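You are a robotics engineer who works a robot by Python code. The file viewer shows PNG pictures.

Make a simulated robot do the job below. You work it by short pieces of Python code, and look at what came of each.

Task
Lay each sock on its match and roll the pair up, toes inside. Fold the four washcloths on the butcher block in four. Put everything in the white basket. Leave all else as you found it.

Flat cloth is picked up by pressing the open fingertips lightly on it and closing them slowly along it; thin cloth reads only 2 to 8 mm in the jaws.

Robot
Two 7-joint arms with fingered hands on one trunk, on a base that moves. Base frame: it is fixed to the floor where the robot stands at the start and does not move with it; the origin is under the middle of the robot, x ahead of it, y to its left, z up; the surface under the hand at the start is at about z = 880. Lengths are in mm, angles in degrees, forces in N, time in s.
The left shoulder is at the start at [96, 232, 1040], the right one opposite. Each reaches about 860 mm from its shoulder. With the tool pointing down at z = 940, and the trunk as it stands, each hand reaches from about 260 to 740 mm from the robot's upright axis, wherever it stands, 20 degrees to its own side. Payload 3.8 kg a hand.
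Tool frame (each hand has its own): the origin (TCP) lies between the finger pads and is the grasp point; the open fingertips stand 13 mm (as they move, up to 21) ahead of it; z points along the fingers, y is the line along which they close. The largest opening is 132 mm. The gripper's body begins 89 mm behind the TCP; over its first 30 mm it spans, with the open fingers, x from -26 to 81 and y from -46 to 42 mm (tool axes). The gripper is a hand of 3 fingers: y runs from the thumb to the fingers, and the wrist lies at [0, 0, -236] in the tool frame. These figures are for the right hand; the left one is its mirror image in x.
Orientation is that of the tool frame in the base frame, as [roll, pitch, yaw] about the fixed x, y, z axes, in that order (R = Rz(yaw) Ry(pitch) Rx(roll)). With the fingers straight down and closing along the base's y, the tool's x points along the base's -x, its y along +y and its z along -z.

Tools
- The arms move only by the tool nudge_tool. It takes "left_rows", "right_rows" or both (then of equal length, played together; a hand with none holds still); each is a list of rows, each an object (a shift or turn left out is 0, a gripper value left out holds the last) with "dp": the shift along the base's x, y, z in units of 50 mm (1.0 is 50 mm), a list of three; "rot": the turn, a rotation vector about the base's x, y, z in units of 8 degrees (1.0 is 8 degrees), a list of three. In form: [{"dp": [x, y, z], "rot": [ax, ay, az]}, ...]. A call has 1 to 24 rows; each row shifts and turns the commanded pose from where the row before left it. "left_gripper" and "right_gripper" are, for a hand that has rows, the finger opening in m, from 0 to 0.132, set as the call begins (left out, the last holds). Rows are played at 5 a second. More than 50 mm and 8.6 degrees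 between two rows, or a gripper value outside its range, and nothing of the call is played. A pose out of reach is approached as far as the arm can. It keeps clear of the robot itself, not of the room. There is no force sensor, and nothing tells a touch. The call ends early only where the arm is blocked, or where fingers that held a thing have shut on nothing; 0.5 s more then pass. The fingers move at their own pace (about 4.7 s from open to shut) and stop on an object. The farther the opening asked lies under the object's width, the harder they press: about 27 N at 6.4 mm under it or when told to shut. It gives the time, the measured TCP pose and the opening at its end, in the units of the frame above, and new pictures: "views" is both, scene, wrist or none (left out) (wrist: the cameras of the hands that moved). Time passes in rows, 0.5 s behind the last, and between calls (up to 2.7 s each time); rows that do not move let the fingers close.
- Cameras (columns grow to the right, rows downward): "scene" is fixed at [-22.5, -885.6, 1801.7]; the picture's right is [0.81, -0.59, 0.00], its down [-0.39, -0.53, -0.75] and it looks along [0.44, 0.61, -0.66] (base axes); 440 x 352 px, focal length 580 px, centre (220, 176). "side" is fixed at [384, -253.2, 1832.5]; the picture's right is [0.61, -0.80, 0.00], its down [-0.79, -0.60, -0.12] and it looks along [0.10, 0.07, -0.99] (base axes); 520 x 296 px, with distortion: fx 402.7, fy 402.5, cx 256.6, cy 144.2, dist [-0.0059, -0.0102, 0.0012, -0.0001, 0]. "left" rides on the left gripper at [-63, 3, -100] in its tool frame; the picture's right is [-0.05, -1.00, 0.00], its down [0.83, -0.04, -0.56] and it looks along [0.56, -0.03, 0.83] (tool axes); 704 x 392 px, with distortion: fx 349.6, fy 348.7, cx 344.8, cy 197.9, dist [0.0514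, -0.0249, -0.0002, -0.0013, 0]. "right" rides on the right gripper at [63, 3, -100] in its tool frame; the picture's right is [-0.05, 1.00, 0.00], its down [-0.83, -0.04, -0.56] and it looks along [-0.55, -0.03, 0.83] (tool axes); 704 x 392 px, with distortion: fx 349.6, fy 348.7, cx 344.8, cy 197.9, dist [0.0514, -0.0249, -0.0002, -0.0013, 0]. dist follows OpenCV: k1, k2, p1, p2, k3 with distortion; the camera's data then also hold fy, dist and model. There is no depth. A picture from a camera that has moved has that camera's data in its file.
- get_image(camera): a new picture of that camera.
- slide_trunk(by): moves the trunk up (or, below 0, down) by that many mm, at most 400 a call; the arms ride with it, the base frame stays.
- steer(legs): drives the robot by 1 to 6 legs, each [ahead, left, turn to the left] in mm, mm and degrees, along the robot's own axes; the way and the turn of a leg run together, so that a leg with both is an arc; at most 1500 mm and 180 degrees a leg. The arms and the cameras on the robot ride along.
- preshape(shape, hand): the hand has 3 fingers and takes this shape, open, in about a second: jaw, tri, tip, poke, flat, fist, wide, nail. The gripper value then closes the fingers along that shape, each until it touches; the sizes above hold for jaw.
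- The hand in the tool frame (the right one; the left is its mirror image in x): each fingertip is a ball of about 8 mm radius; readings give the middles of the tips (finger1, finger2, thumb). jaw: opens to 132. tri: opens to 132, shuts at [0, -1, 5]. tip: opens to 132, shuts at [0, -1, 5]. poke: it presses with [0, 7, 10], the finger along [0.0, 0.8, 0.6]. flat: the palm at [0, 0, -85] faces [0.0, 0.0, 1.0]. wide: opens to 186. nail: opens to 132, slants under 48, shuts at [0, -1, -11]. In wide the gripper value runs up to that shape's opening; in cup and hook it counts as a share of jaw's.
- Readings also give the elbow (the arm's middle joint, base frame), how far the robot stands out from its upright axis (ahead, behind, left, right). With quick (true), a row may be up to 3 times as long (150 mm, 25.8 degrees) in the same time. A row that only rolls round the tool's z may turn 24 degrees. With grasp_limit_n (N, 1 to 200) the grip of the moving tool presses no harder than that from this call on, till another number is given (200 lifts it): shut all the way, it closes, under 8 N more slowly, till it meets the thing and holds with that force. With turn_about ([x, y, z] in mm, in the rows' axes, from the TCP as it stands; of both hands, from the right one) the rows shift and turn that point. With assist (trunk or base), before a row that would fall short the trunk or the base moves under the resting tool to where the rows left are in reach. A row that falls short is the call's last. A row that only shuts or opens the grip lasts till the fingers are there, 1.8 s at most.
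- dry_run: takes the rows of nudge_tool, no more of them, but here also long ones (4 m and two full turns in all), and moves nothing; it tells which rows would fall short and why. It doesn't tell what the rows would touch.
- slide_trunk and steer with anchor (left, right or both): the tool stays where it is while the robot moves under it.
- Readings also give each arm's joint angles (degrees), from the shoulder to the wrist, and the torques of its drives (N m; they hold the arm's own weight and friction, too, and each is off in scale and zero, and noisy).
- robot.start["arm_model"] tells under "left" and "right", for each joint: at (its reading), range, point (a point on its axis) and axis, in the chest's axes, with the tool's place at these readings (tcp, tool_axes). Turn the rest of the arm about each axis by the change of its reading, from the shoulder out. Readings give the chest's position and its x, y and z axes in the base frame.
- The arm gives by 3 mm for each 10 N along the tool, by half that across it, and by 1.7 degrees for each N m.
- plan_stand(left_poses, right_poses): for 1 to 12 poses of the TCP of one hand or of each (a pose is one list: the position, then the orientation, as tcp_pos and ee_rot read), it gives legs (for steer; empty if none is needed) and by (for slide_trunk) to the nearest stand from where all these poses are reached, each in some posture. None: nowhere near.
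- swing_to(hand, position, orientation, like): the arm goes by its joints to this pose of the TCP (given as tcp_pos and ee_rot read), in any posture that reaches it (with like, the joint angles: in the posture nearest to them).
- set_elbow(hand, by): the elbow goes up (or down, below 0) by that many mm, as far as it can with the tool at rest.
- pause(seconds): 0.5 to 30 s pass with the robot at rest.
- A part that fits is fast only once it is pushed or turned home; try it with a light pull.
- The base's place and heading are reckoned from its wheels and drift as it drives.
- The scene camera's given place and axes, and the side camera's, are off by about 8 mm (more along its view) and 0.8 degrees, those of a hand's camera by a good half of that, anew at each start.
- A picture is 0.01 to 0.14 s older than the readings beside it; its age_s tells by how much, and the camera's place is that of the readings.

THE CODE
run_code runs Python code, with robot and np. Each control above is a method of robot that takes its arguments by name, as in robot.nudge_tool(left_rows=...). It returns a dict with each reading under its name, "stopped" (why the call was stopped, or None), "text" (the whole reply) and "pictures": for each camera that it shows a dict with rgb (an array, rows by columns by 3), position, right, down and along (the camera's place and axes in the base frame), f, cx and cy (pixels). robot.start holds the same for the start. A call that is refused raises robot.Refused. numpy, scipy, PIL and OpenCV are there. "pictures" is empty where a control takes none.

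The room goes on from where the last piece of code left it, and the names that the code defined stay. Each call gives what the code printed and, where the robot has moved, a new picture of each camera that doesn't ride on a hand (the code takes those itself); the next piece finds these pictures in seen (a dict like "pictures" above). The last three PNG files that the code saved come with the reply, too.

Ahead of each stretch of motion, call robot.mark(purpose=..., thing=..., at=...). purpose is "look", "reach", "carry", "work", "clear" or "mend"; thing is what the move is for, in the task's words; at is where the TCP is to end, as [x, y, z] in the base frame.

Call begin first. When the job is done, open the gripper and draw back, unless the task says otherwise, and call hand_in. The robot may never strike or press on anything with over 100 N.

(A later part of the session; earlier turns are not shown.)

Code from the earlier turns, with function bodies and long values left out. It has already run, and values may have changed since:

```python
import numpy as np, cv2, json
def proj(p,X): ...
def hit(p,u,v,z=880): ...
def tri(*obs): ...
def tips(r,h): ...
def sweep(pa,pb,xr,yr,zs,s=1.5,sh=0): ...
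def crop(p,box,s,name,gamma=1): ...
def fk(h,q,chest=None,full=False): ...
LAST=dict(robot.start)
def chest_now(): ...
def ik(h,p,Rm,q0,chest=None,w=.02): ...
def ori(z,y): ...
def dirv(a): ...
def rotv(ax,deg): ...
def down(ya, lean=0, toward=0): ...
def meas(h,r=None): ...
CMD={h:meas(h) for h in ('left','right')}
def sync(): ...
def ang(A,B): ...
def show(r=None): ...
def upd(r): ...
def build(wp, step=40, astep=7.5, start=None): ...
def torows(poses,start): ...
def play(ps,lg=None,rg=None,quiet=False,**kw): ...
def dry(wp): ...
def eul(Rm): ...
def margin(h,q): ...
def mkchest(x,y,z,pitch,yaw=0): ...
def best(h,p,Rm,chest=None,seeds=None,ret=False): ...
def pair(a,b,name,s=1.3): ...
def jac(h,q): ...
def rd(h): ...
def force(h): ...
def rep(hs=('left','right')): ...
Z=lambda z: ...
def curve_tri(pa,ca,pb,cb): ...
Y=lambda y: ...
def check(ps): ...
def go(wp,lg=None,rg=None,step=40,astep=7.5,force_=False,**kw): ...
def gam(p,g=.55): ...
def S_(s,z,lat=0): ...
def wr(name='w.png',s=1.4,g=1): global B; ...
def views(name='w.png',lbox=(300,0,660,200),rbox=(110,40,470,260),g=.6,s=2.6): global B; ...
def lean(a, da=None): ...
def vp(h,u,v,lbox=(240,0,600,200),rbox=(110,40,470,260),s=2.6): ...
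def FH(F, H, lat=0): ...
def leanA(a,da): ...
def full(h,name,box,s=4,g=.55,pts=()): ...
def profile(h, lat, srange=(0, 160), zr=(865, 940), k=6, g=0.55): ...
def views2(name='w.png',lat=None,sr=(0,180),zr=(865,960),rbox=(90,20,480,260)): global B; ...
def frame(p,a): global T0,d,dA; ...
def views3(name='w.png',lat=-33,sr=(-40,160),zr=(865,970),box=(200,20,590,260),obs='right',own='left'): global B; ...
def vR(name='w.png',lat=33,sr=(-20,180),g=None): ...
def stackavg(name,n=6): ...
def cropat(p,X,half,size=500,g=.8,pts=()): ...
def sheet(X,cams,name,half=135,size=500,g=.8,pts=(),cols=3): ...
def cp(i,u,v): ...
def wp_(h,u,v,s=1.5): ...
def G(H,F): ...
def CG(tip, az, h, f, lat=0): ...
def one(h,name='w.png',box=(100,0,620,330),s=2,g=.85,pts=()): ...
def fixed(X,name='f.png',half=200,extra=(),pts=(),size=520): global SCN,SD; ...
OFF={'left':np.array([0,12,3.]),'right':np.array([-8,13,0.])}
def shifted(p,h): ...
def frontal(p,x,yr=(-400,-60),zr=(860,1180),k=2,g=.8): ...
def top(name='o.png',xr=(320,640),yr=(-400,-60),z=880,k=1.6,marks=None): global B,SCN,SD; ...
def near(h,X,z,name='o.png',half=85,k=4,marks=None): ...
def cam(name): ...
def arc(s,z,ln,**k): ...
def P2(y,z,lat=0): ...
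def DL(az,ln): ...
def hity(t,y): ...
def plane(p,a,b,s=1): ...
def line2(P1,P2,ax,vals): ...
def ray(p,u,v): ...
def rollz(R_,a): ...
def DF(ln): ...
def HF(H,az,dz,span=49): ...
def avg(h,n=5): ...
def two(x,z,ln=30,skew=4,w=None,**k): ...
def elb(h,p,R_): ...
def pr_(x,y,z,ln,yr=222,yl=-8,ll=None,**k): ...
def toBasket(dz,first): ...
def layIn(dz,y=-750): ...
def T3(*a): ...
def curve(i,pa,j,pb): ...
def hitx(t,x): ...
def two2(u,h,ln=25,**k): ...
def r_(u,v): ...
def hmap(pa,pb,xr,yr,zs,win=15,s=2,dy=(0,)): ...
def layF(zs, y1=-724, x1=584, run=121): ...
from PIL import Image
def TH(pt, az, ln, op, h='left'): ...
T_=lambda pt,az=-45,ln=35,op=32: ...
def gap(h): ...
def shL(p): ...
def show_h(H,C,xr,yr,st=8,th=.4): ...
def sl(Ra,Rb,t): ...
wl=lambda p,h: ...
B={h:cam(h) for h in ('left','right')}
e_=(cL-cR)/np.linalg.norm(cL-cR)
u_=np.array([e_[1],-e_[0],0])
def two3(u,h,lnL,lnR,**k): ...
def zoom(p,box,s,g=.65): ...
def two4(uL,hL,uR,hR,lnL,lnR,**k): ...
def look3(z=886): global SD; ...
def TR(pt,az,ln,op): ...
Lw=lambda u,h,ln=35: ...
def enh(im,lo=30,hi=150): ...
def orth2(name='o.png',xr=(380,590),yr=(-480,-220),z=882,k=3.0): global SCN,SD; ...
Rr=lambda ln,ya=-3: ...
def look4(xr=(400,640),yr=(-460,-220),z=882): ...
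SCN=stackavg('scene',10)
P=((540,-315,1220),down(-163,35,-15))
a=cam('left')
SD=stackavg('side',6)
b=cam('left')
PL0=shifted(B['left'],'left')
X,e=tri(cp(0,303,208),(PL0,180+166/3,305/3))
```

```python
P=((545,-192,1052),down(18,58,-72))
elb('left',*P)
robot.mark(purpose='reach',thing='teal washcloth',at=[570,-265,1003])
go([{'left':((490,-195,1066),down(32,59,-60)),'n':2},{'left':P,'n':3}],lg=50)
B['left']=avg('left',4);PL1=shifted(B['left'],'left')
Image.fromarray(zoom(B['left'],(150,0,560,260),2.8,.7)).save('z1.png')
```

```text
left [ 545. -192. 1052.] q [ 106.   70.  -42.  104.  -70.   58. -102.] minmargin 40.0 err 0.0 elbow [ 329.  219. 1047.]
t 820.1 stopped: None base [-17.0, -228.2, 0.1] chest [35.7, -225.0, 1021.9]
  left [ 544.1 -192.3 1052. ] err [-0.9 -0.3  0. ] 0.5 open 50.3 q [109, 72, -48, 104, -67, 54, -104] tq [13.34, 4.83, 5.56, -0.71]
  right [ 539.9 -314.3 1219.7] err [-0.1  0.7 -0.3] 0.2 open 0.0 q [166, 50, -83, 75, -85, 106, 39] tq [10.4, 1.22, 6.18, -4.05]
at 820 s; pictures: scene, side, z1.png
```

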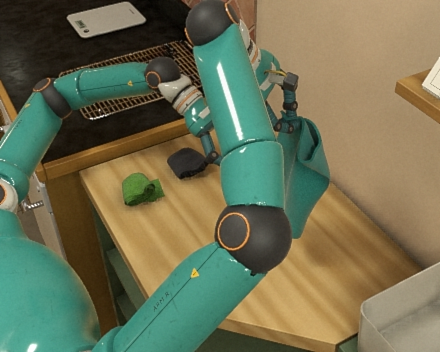

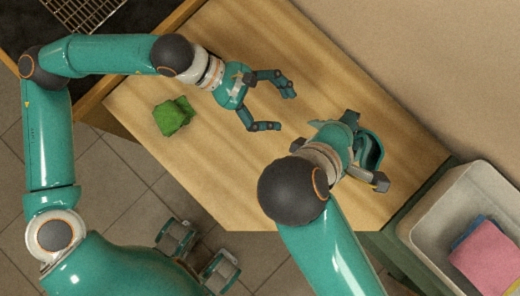

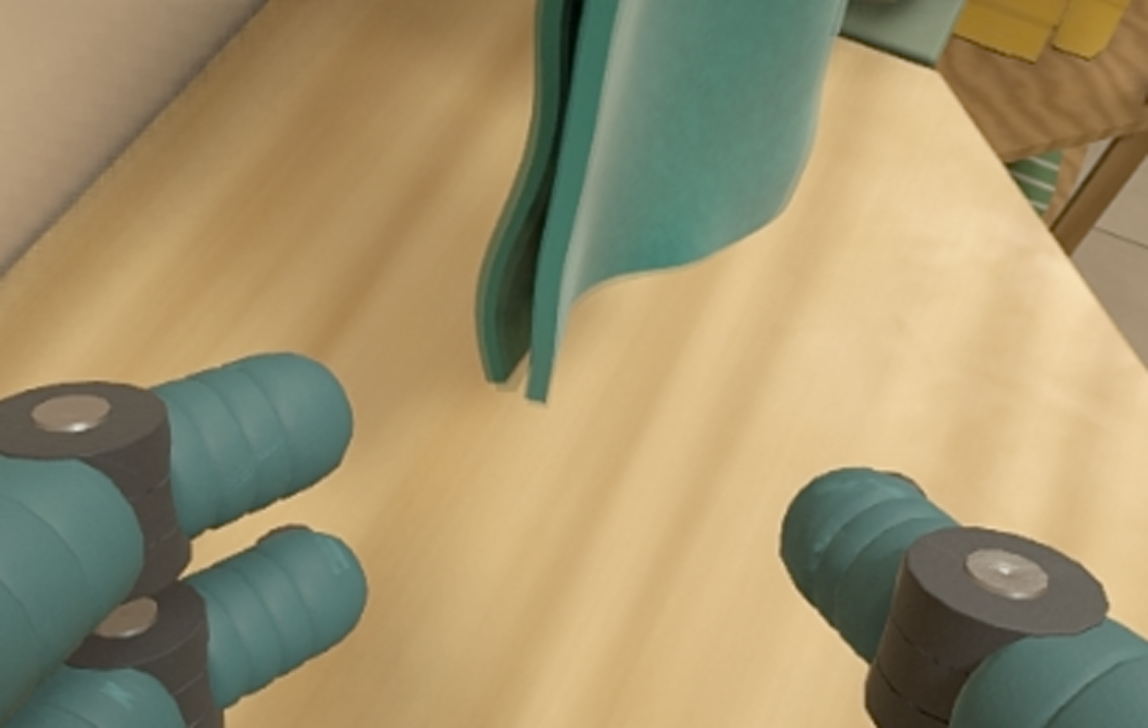

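```python
X,e=tri((PL0,180+160/3,302/3),(PL1,150+537/2.8,402/2.8));print(X,e)
print([hit(PL1,150+497/2.8,382/2.8,z).round() for z in (965,975,985,995)])
for uv in ((545,330),(553,260),(570,170),(600,0),(487,310),(520,200),(545,80)):
    print(uv,[hit(PL1,150+uv[0]/2.8,uv[1]/2.8,z).round() for z in (990,1010,1030,1050)])
print(PL1['position'])
c=cam('left');Image.fromarray(zoom(c,(300,60,380,160),9,.7)).save('z1.png')
```

```text
[ 566.8075889  -260.92591651  986.64201888] [0.9219865908579695, 0.9219865908577857]
[array([ 581., -276.,  965.]), array([ 579., -269.,  975.]), array([ 576., -263.,  985.]), array([ 574., -256.,  995.])]
(545, 330) [array([ 570., -275.,  990.]), array([ 566., -260., 1010.]), array([ 561., -245., 1030.]), array([ 557., -230., 1050.])]
(553, 260) [array([ 575., -293.,  990.]), array([ 570., -276., 1010.]), array([ 565., -259., 1030.]), array([ 560., -242., 1050.])]
(570, 170) [array([ 580., -319.,  990.]), array([ 574., -298., 1010.]), array([ 569., -278., 1030.]), array([ 563., -258., 1050.])]
(600, 0) [array([ 591., -374.,  990.]), array([ 584., -347., 1010.]), array([ 577., -320., 1030.]), array([ 570., -294., 1050.])]
(487, 310) [array([ 583., -275.,  990.]), array([ 577., -261., 1010.]), array([ 571., -246., 1030.]), array([ 565., -231., 1050.])]
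(520, 200) [array([ 587., -306.,  990.]), array([ 581., -288., 1010.]), array([ 574., -269., 1030.]), array([ 568., -250., 1050.])]
(545, 80) [array([ 594., -343.,  990.]), array([ 587., -320., 1010.]), array([ 580., -297., 1030.]), array([ 572., -274., 1050.])]
[ 534.22316807 -152.86983393 1154.70337415]
at 820 s; pictures: z1.png
```

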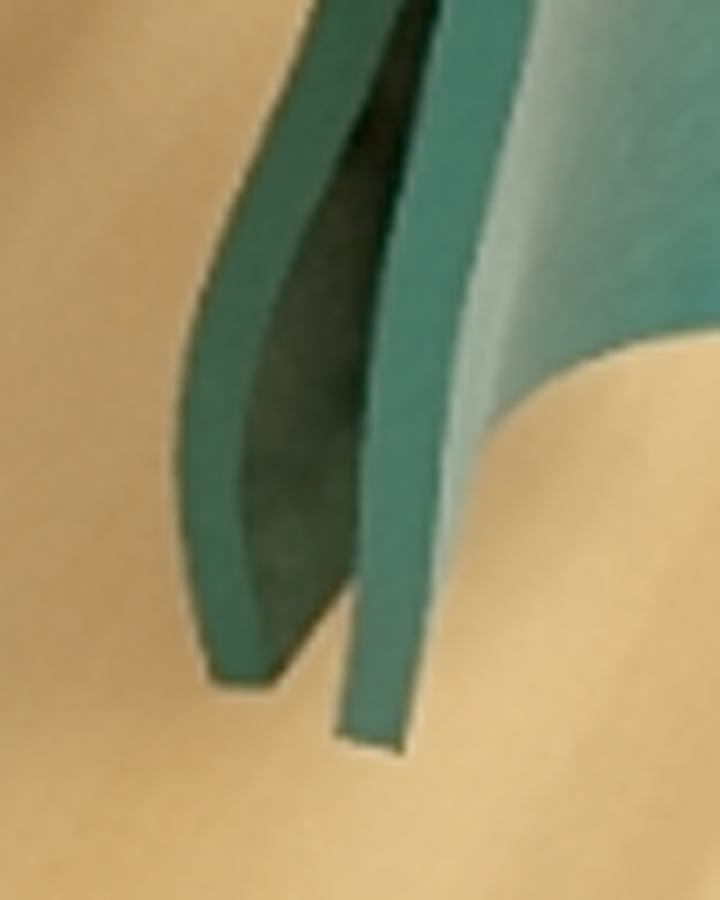

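```python
Rl=down(10,60,-80);Pl=np.array([571,-281,1003.])
elb('left',Pl,Rl)
go([{'left':(Pl-48*Rl[:,2],Rl),'n':3},{'left':(Pl,Rl),'n':3}])
print(LAST['left_elbow'])
B['left']=avg('left',3)
Image.fromarray(zoom(B['left'],(150,0,560,330),2.4,.7)).save('z1.png')
fixed(np.array([570,-290,1000.]),half=120,size=500)
```

```text
left [ 571. -281. 1003.] q [ 107.   54.  -48.   93.  -72.   54. -112.] minmargin 51.0 err 0.0 elbow [ 375.  150. 1016.]
t 822.2 stopped: None base [-17.0, -228.2, 0.1] chest [35.6, -225.0, 1021.9]
  left [ 570.6 -280.7 1003.2] err [-0.4  0.3  0.2] 0.2 open 50.3 q [108, 56, -51, 93, -70, 52, -113] tq [15.22, 4.57, 5.89, 0.61]
  right [ 539.8 -314.3 1219.7] err [-0.2  0.7 -0.3] 0.2 open 0.0 q [166, 50, -83, 75, -85, 106, 39] tq [10.24, 1.54, 6.21, -3.96]
[372.9, 154.1, 1024.9]
at 822 s; pictures: scene, side, z1.png, f.png
```

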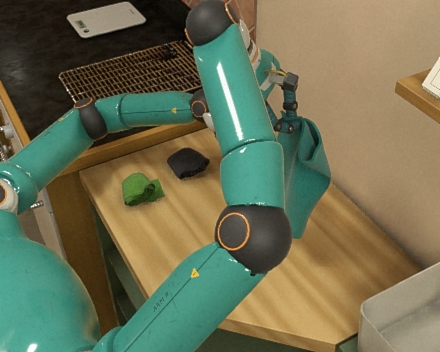

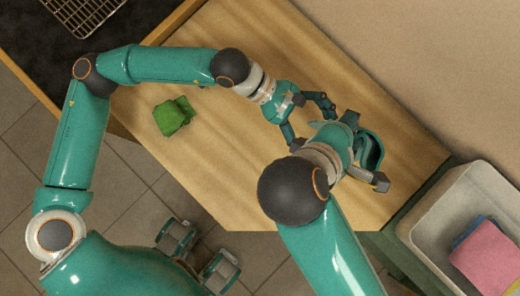

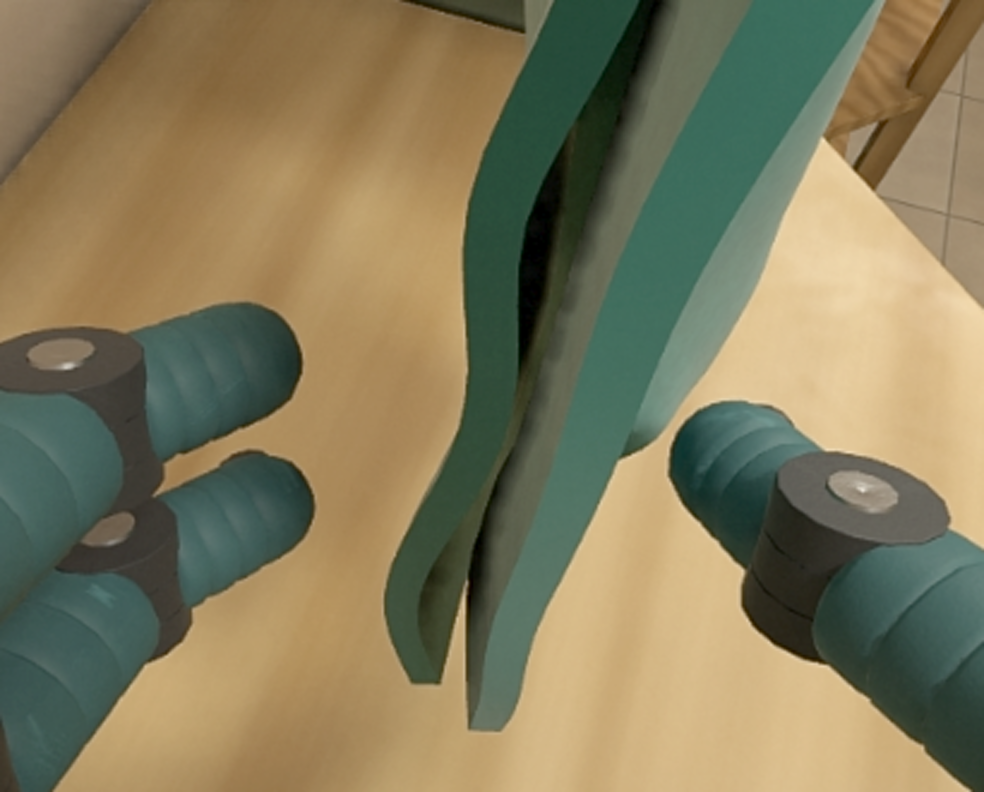

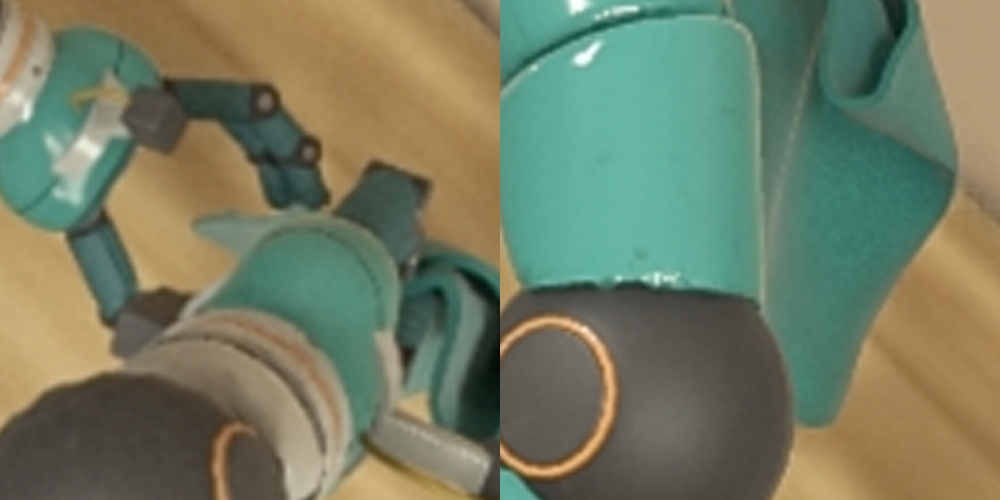

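```python
PL2=shifted(B['left'],'left')
print('outer',tri((PL1,150+537/2.8,402/2.8),(PL2,150+486/2.4,730/2.4)))
print('inner',tri((PL1,150+497/2.8,382/2.8),(PL2,150+426/2.4,684/2.4)))
print((tips(LAST,'left')-OFF['left']).round(1))
```

```text
outer (array([ 564.91541165, -257.1769039 ,  991.43204576]), [0.686903542726743, 0.6869035427265715])
inner (array([ 574.6342258 , -262.15280114,  986.52417552]), [1.2464805403479795, 1.2464805403482249])
[[ 604.  -297.2 1008.4]
 [ 602.  -285.8  987.6]
 [ 538.8 -302.2  997.7]]
at 822 s; pictures: none, as the robot has not moved
```

```python
Pl2=Pl+np.array([-1,8,6])
go([{'left':(Pl2,Rl),'n':2},{'left':(Pl2,Rl),'n':8}],lg=0,grasp_limit_n=25)
print(gap('left'),gap('right'))
B['left']=avg('left',3)
Image.fromarray(zoom(B['left'],(150,0,560,330),2,.7)).save('z1.png')
a=tips(LAST,'left').mean(0)-OFF['left'];b=tips(LAST,'right').mean(0)-OFF['right'];print(a,b,np.linalg.norm(a-b))
```

```text
t 824.7 stopped: None base [-17.0, -228.2, 0.1] chest [35.6, -225.0, 1021.9]
  left [ 570.1 -272.3 1009.2] err [0.1 0.7 0.2] 0.2 open 0.0 q [108, 57, -50, 93, -69, 53, -113] tq [15.6, 4.5, 5.88, 0.01]
  right [ 539.8 -314.4 1219.5] err [-0.2  0.6 -0.5] 0.2 open 0.0 q [166, 50, -83, 75, -85, 106, 39] tq [10.46, 1.36, 6.17, -4.16]
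17.35038965226668 10.101556809392168
[ 571.34743908 -289.78952747 1003.27385625] [ 546.78961191 -329.50469392 1214.3187902 ] 216.1488965245925
at 825 s; pictures: scene, side, z1.png
```

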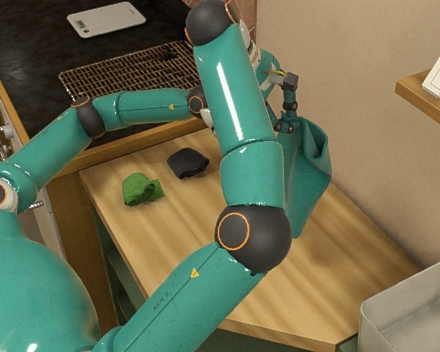

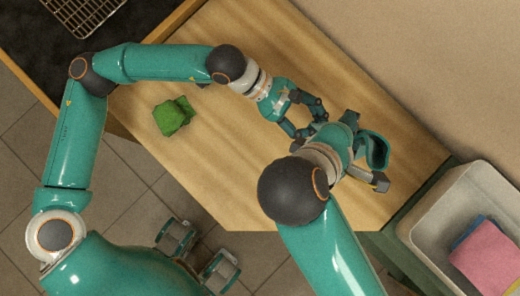

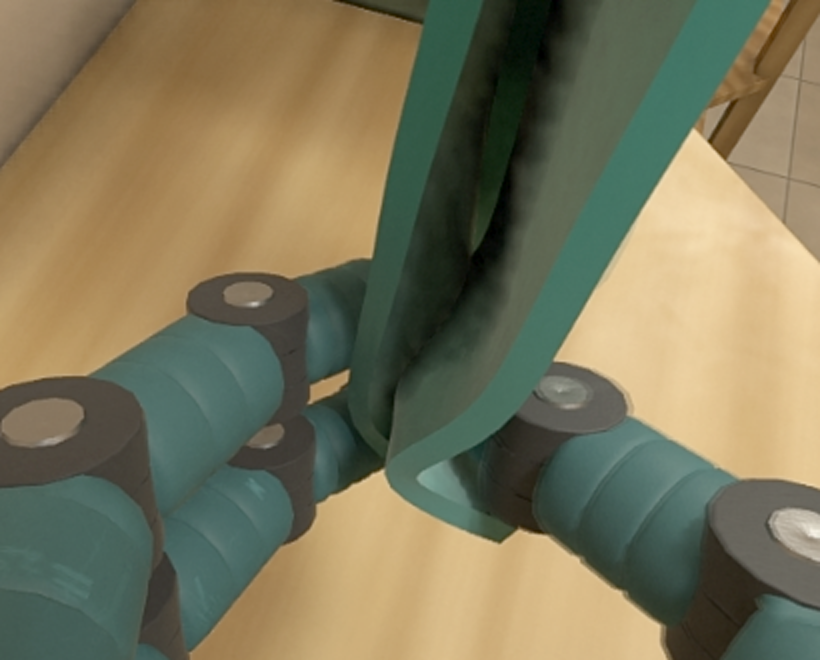

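```python
def RL(az,out,inp):
    # closing direction az; fingertips lean `out` toward u (far side) and `inp` toward e (left)
    z=np.tan(np.radians(out))*u_+np.tan(np.radians(inp))*e_-Z(1);z/=np.linalg.norm(z)
    n=np.cross(e_,z);n/=np.linalg.norm(n)
    if n@dirv(az)<0:n=-n
    return ori(z,n)
azE=122;e_=dirv(azE);u_=dirv(azE-90);C0=np.array([497,-262,0.]);hs=102
def st(u,h,out,**k):
    Rl_=RL(azE-90,out,-2);Rr_=RL(azE+90,out,24);c=C0+u*u_+Z(877+h)
    return dict({'left':(c+hs*e_-6*u_*0+OFF['left']-4.5*Rl_[:,2],Rl_),'right':(c-hs*e_+OFF['right']-4.5*Rr_[:,2],Rr_)},**k)
end=st(100,160,14)
L0,R0=CMD['left'],CMD['right']
tipw=lambda P,h:P[0]+4.5*P[1][:,2]-OFF[h]
d0=tipw(R0,'right')-tipw(L0,'left');d1=tipw(end['right'],'right')-tipw(end['left'],'left')
c0=(tipw(R0,'right')+tipw(L0,'left'))/2;c1=(tipw(end['right'],'right')+tipw(end['left'],'left'))/2
print(np.linalg.norm(d0),np.linalg.norm(d1))
wp=[]
for t in (.2,.4,.6,.8,1):
    dd=d0/np.linalg.norm(d0)*(1-t)+d1/np.linalg.norm(d1)*t;dd/=np.linalg.norm(dd)
    ln_=204 if t>.3 else 208
    c=c0*(1-t)+c1*t+Z(22*np.sin(np.pi*t))
    Ra,Rb=sl(L0[1],end['left'][1],t),sl(R0[1],end['right'][1],t)
    wp.append({'left':(c-dd*ln_/2+OFF['left']-4.5*Ra[:,2],Ra),'right':(c+dd*ln_/2+OFF['right']-4.5*Rb[:,2],Rb),'n':2})
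    for h in ('left','right'): elb(h,*wp[-1][h])
    cl=wp[-1]['left'][0]-OFF['left']+Ra@np.array([-63,3,-100.]);cr=wp[-1]['right'][0]-OFF['right']
    print('   leftcam to right axis',min(np.linalg.norm(cl-(cr-s*Rb[:,2])) for s in range(0,240,10)).round())
for w in (st(60,85,24),st(0,30,30)):
    for h in ('left','right'): elb(h,*w[h])
print(check(build(wp)))
```

```text
217.20311193934972 204.00000000000006
left [ 560. -235. 1018.] q [ 116.   61.  -54.   96.  -73.   63. -102.] minmargin 48.0 err 0.0 elbow [ 361.  170. 1069.]
right [ 559. -315. 1209.] q [160.  50. -77.  68. -82. 106.  32.] minmargin 9.0 err 0.0 elbow [ 312. -521. 1254.]
   leftcam to right axis 139.0
left [ 547. -194. 1029.] q [125.  65. -60.  97. -73.  73. -95.] minmargin 42.0 err 0.0 elbow [ 348.  175. 1111.]
right [ 581. -317. 1185.] q [156.  51. -77.  61. -76. 102.  24.] minmargin 13.0 err 0.0 elbow [ 325. -526. 1238.]
   leftcam to right axis 145.0
left [ 534. -157. 1041.] q [135.  66. -68.  97. -73.  84. -90.] minmargin 31.0 err 0.0 elbow [ 337.  169. 1150.]
right [ 602. -316. 1144.] q [152.  51. -79.  56. -68.  98.  16.] minmargin 17.0 err 0.0 elbow [ 340. -531. 1216.]
   leftcam to right axis 162.0
left [ 527. -130. 1048.] q [144.  63. -77.  94. -73.  93. -87.] minmargin 22.0 err 0.0 elbow [ 332.  149. 1184.]
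right [ 618. -304. 1092.] q [146.  50. -82.  52. -59.  94.   8.] minmargin 21.0 err 0.0 elbow [ 357. -528. 1189.]
   leftcam to right axis 174.0
left [ 527. -111. 1044.] q [151.  58. -87.  90. -73.  99. -85.] minmargin 16.0 err 0.0 elbow [ 330.  120. 1209.]
right [ 628. -285. 1041.] q [141.  46. -87.  44. -49.  92.  -1.] minmargin 23.0 err 0.0 elbow [ 374. -511. 1162.]
   leftcam to right axis 175.0
left [ 492. -133.  969.] q [147.  57. -88. 111. -84.  94. -66.] minmargin 21.0 err 0.0 elbow [ 344.  115. 1192.]
right [ 593. -306.  966.] q [124.  65. -70.  83. -64.  74.  11.] minmargin 41.0 err 0.0 elbow [ 351. -626. 1098.]
left [ 441. -165.  914.] q [147.  48. -91. 122. -89.  93. -46.] minmargin 22.0 err 0.0 elbow [ 359.   68. 1190.]
right [ 542. -338.  911.] q [108.  77. -61. 106. -73.  62.  16.] minmargin 38.0 err 0.0 elbow [ 303. -695. 1059.]
True
at 825 s; pictures: scene, side
```

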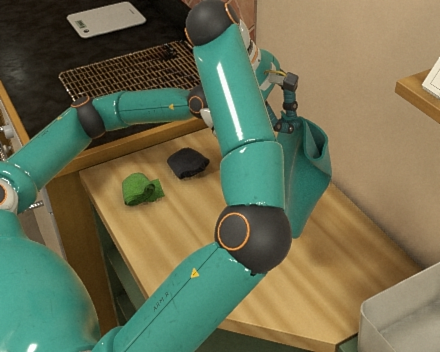

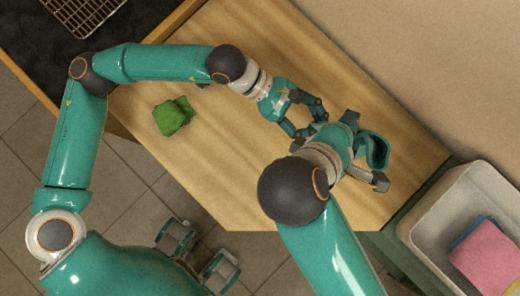

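```python
robot.mark(purpose='work',thing='teal washcloth',at=[578,-198,1042])
go(wp)
print(gap('left'),gap('right'))
def look5(X=(580,-210,980.),half=190):
    fixed(np.array(X),half=half,size=600)
    B['right']=avg('right',3);B['left']=avg('left',3)
    Image.fromarray(np.vstack([zoom(B['left'],(0,0,704,392),1.4,.75),zoom(B['right'],(0,0,704,392),1.4,.75)])).save('z1.png')
look5()
```

```text
t 827.8 stopped: None base [-17.0, -228.2, 0.1] chest [35.3, -225.2, 1023.3]
  left [ 526.4 -110.5 1044.7] err [-0.3  0.5  0.3] 0.1 open 0.0 q [144, 58, -77, 90, -77, 104, -84] tq [14.72, 2.31, 5.01, -2.25]
  right [ 627.6 -283.7 1040.6] err [-0.4  0.9 -0.4] 0.0 open 0.0 q [135, 45, -70, 45, -62, 97, 3] tq [15.04, 2.75, 6.47, -0.23]
15.09953840426672 10.450491925492466
at 829 s; pictures: scene, side, f.png, z1.png
```

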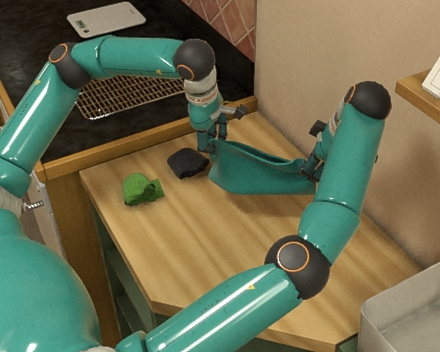

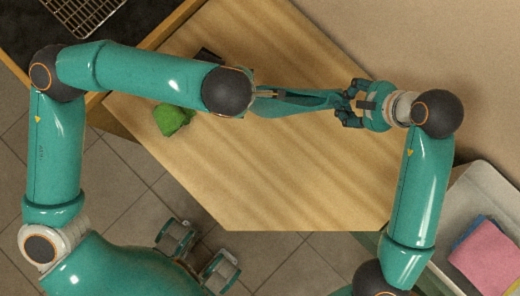

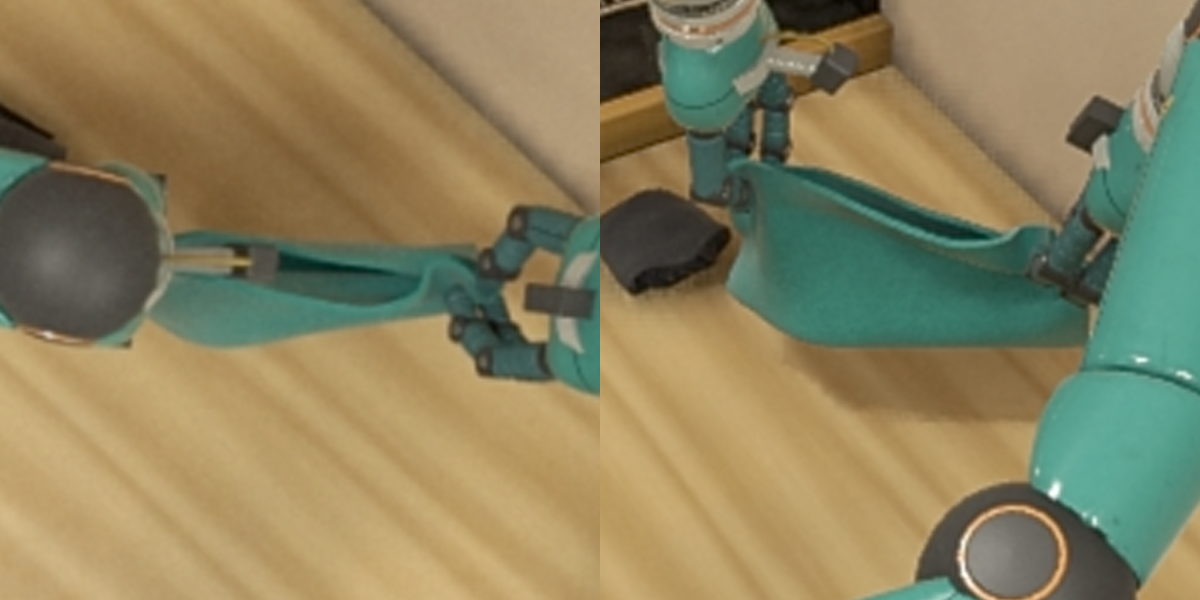

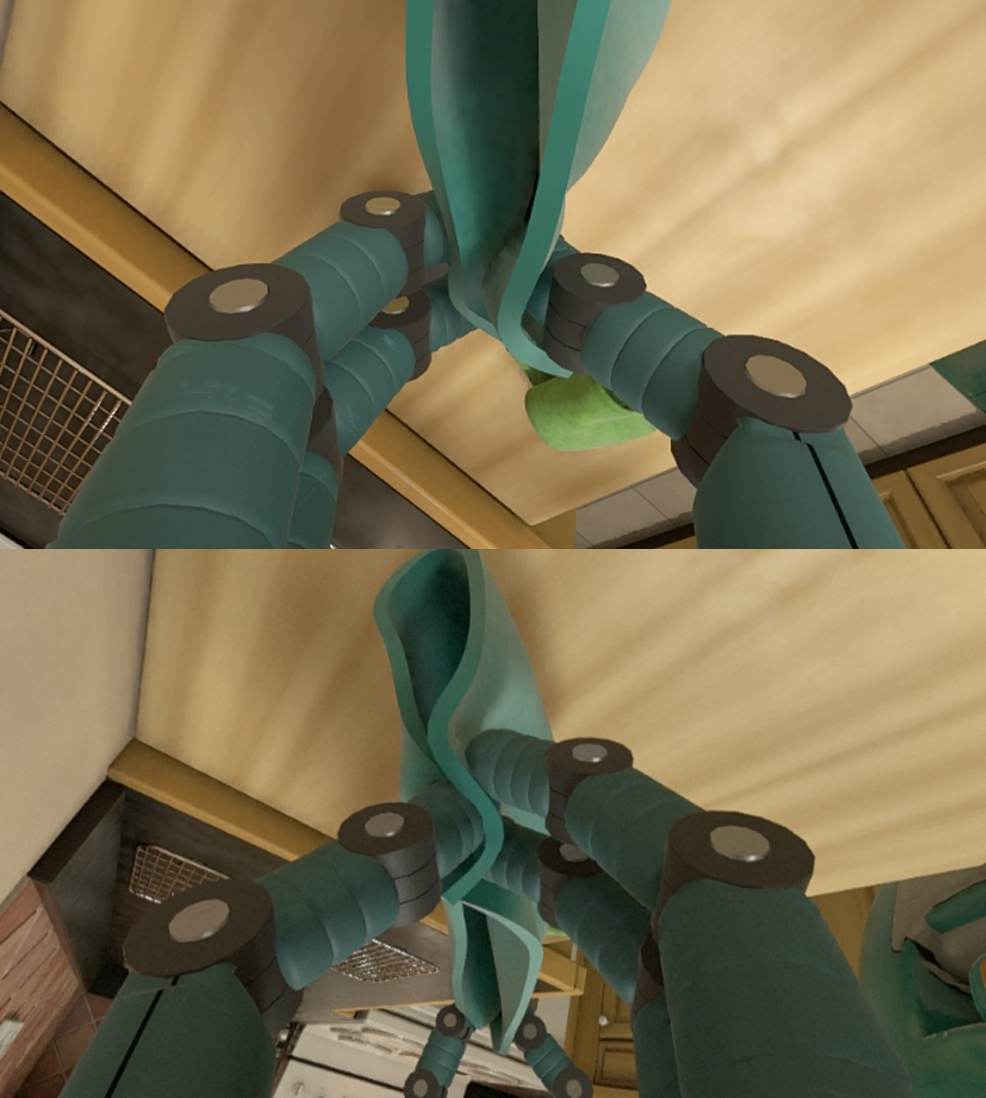

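```python
hs=104
wp=[st(112,128,22,n=2),st(96,106,24,n=2),st(64,78,27,n=3),st(28,50,30,n=3),st(-2,34,32,n=3)]
robot.mark(purpose='work',thing='teal washcloth',at=[492,-252,912])
go(wp)
print(gap('left'),gap('right'))
orth2('o.png',(400,690),(-400,-70),884,k=2.4)
B['right']=avg('right',3);B['left']=avg('left',3)
Image.fromarray(np.vstack([zoom(B['left'],(0,0,704,392),1.4,.75),zoom(B['right'],(0,0,704,392),1.4,.75)])).save('z1.png')
```

```text
t 831.6 stopped: None base [-17.0, -228.2, 0.1] chest [35.4, -225.1, 1022.8]
  left [ 437.6 -162.8  918. ] err [-0.5  1.2  0.2] 0.2 open 0.0 q [141, 47, -84, 123, -92, 101, -45] tq [12.72, 2.54, 4.56, -2.07]
  right [ 541.6 -340.   914.5] err [ 0.2  0.8 -0.1] 0.4 open 0.0 q [113, 80, -69, 108, -70, 57, 15] tq [9.92, 2.95, 9.32, -2.38]
15.096557960099421 9.81327394975143
at 832 s; pictures: scene, side, o.png, z1.png
```

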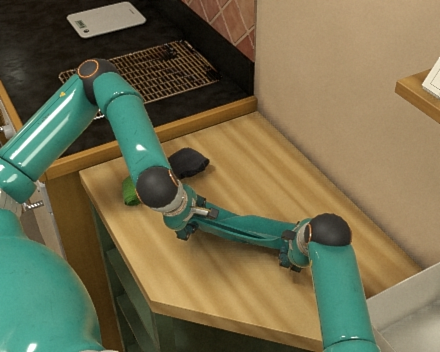

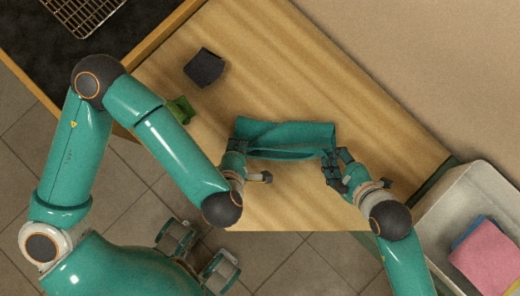

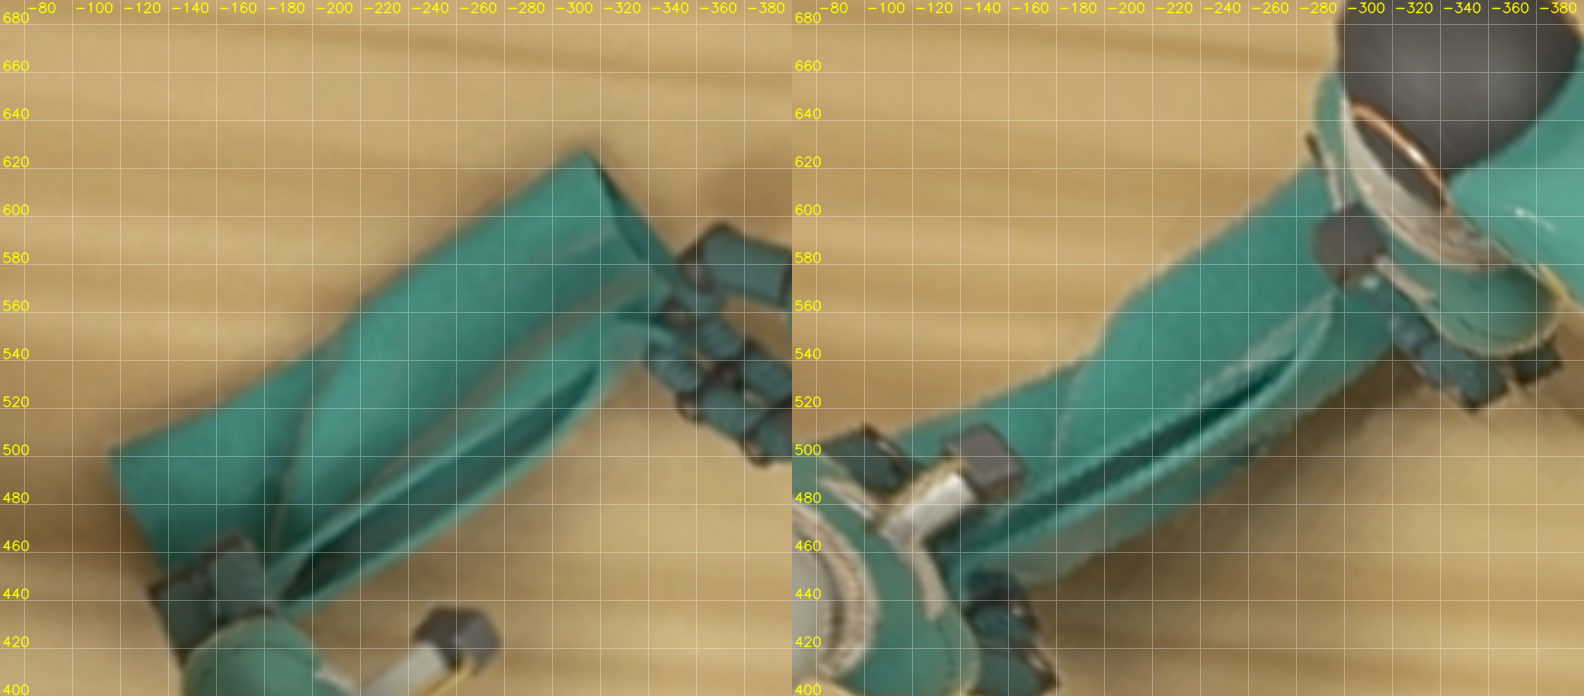

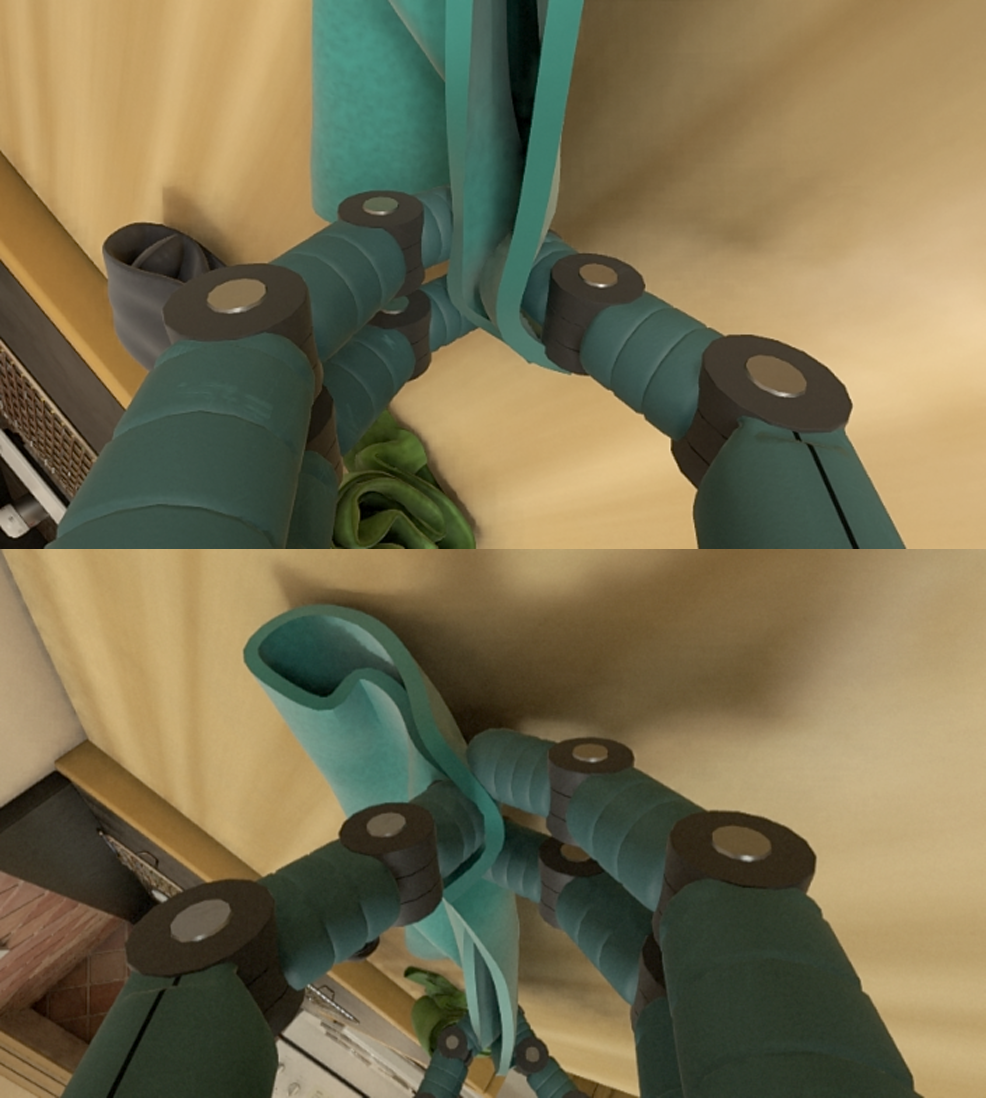

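```python
def st2(u,h,out,inp=16,**k):
    Rl_=RL(azE-90,out,-2);Rr_=RL(azE+90,out,inp);c=C0+u*u_+Z(877+h)
    return dict({'left':(c+hs*e_+OFF['left']-4.5*Rl_[:,2],Rl_),'right':(c-hs*e_+OFF['right']-4.5*Rr_[:,2],Rr_)},**k)
w1=st2(-10,30,44,n=2)
for h in ('left','right'): elb(h,*w1[h])
robot.mark(purpose='clear',thing='teal washcloth',at=[470,-270,930])
go([w1],quiet=True)
go([st2(-10,31,44,n=1),st2(-12,32,44,n=4)],lg=28,rg=28,grasp_limit_n=200,quiet=True)
go([st2(-32,32,44,n=2),st2(-52,42,42,n=2),st2(-60,80,36,n=2)])
orth2('o.png',(380,690),(-420,-70),884,k=2.3)
B['right']=avg('right',3);B['left']=avg('left',3)
Image.fromarray(np.vstack([zoom(B['left'],(0,0,704,392),1.4,.75),zoom(B['right'],(0,0,704,392),1.4,.75)])).save('z1.png')
```

```text
left [ 431. -169.  913.] q [153.  39. -98. 126. -94.  98. -34.] minmargin 17.0 err 0.0 elbow [ 354.   12. 1211.]
right [ 534. -345.  910.] q [ 89.  80. -42. 123. -98.  57.  31.] minmargin 21.0 err 0.0 elbow [ 272. -723. 1020.]
t 835.9 stopped: None base [-17.0, -228.2, 0.1] chest [35.2, -225.4, 1023.4]
  left [ 388.5 -194.2  964.2] err [-0.2  0.7  0.6] 0.3 open 29.2 q [154, 40, -85, 124, -82, 101, -37] tq [11.43, 3.41, 4.18, -2.26]
  right [ 491.8 -371.1  959.6] err [ 0.2  0.1 -0.9] 0.2 open 28.2 q [119, 92, -68, 124, -75, 57, 25] tq [7.84, 1.52, 8.7, -3.02]
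at 836 s; pictures: scene, side, o.png, z1.png
```

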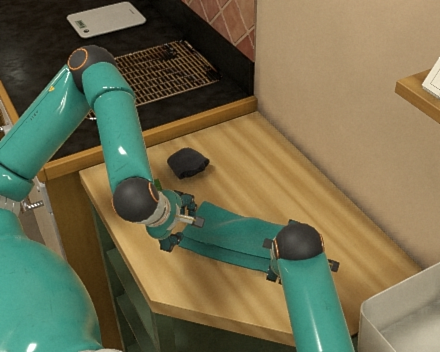

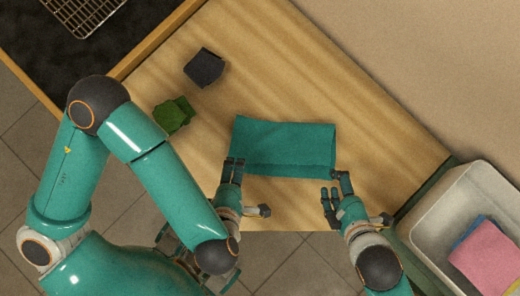

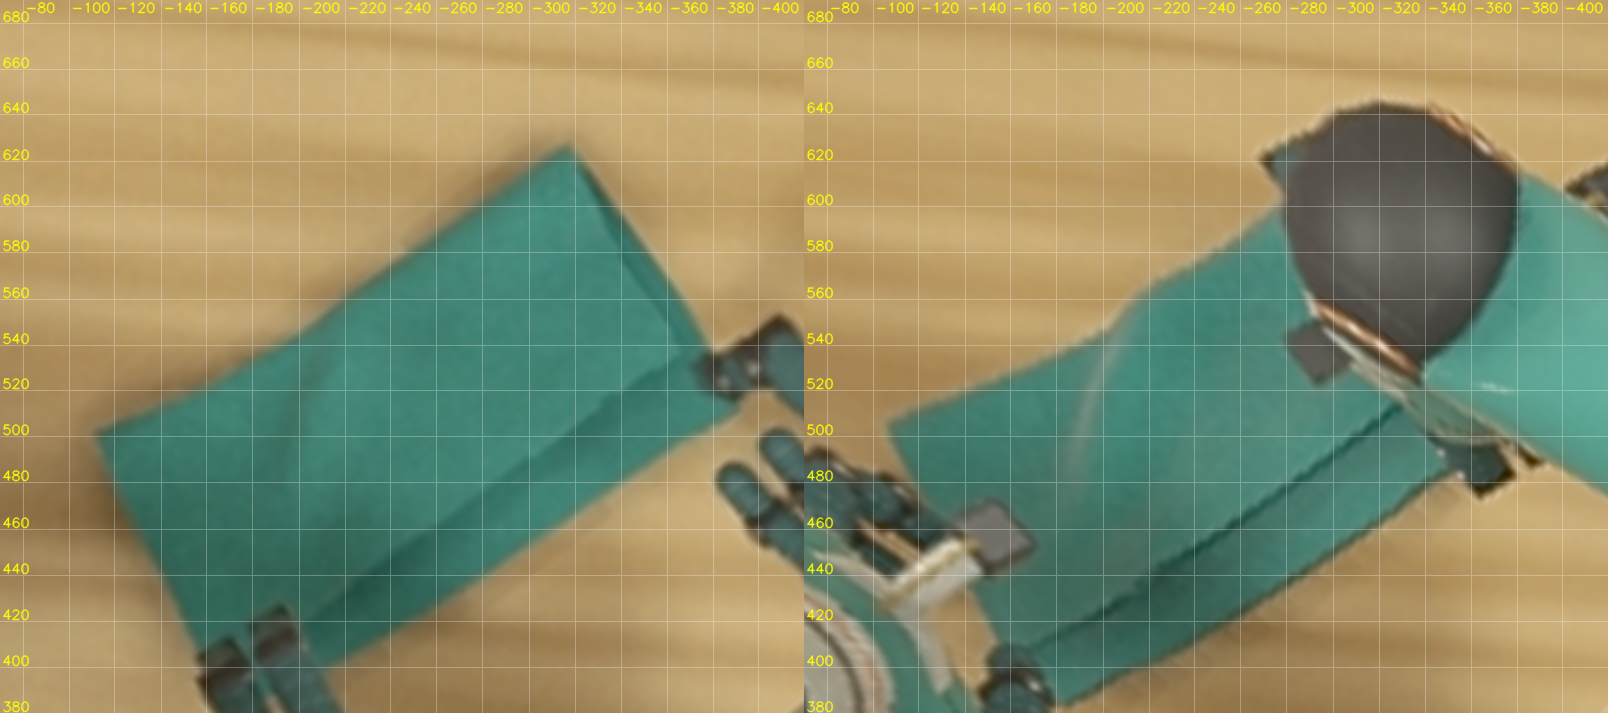

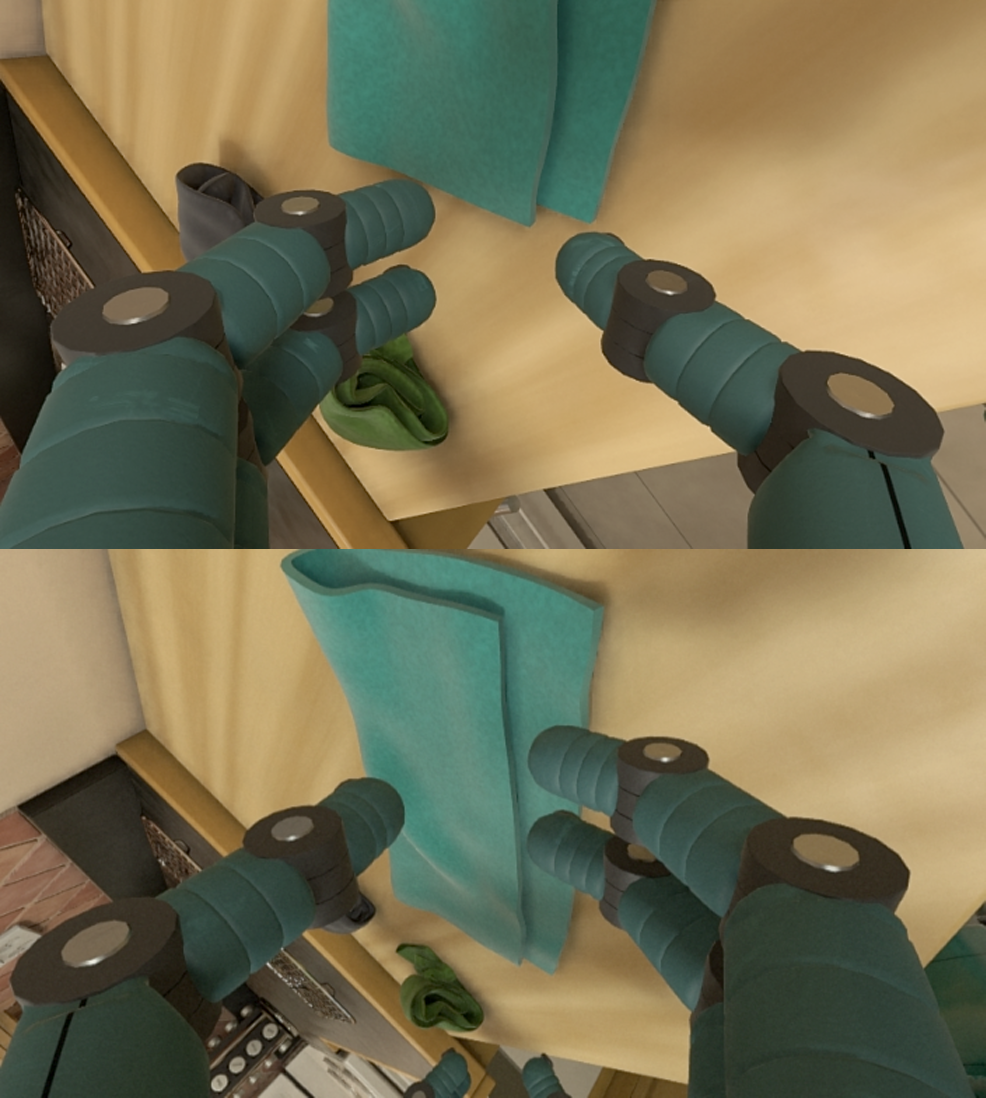

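```python
def orthe(p,z,C,az,ur,er,s=3,grid=20,marks=()):
    # picture: up = +u (az-90), left = +e (az)
    e=dirv(az);u=dirv(az-90);H=int((ur[1]-ur[0])*s);W=int((er[1]-er[0])*s)
    us=ur[1]-(np.arange(H)+.5)/s;es=er[1]-(np.arange(W)+.5)/s
    X=np.array([C[0],C[1],z])+us[:,None,None]*u+es[None,:,None]*e
    uv=np.nan_to_num(proj(p,X),nan=-10).astype(np.float32)
    im=cv2.remap(np.asarray(p['rgb']).astype(np.uint8),uv[...,0],uv[...,1],cv2.INTER_CUBIC);ov=im.copy()
    A=range(int(np.ceil(ur[0]/grid)*grid),int(ur[1])+1,grid);E=range(int(np.ceil(er[0]/grid)*grid),int(er[1])+1,grid)
    for a in A: cv2.line(ov,(0,int((ur[1]-a)*s)),(W,int((ur[1]-a)*s)),(255,255,255),1)
    for b in E: cv2.line(ov,(int((er[1]-b)*s),0),(int((er[1]-b)*s),H),(255,255,255),1)
    im=cv2.addWeighted(ov,.25,im,.75,0)
    for a in A: cv2.putText(im,str(a),(2,int((ur[1]-a)*s)-2),0,.42,(255,255,0),1,cv2.LINE_AA)
    for b in E: cv2.putText(im,str(b),(int((er[1]-b)*s)+2,12),0,.42,(255,255,0),1,cv2.LINE_AA)
    for m in marks:
        d=np.array(m,float)-np.array([C[0],C[1],0]);cv2.drawMarker(im,(int((er[1]-d@e)*s),int((ur[1]-d@u)*s)),(255,0,0),cv2.MARKER_CROSS,10,1)
    return im
def strip(z=884,ur=(-70,100),er=(-150,150),s=2.7,new=True,marks=()):
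    global SD,SCN
    if new:
        SD=stackavg('side',6);SCN=stackavg('scene',6);B['right']=avg('right',3);B['left']=avg('left',3)
    I=[orthe(gam(p,.72),z,C0,azE,ur,er,s,marks=marks) for p in (SD,SCN,shifted(B['left'],'left'),shifted(B['right'],'right'))]
    Image.fromarray(np.vstack([np.hstack(I[:2]),np.hstack(I[2:])])).save('o.png')
strip(new=False)
```

```text
at 836 s; pictures: o.png
```

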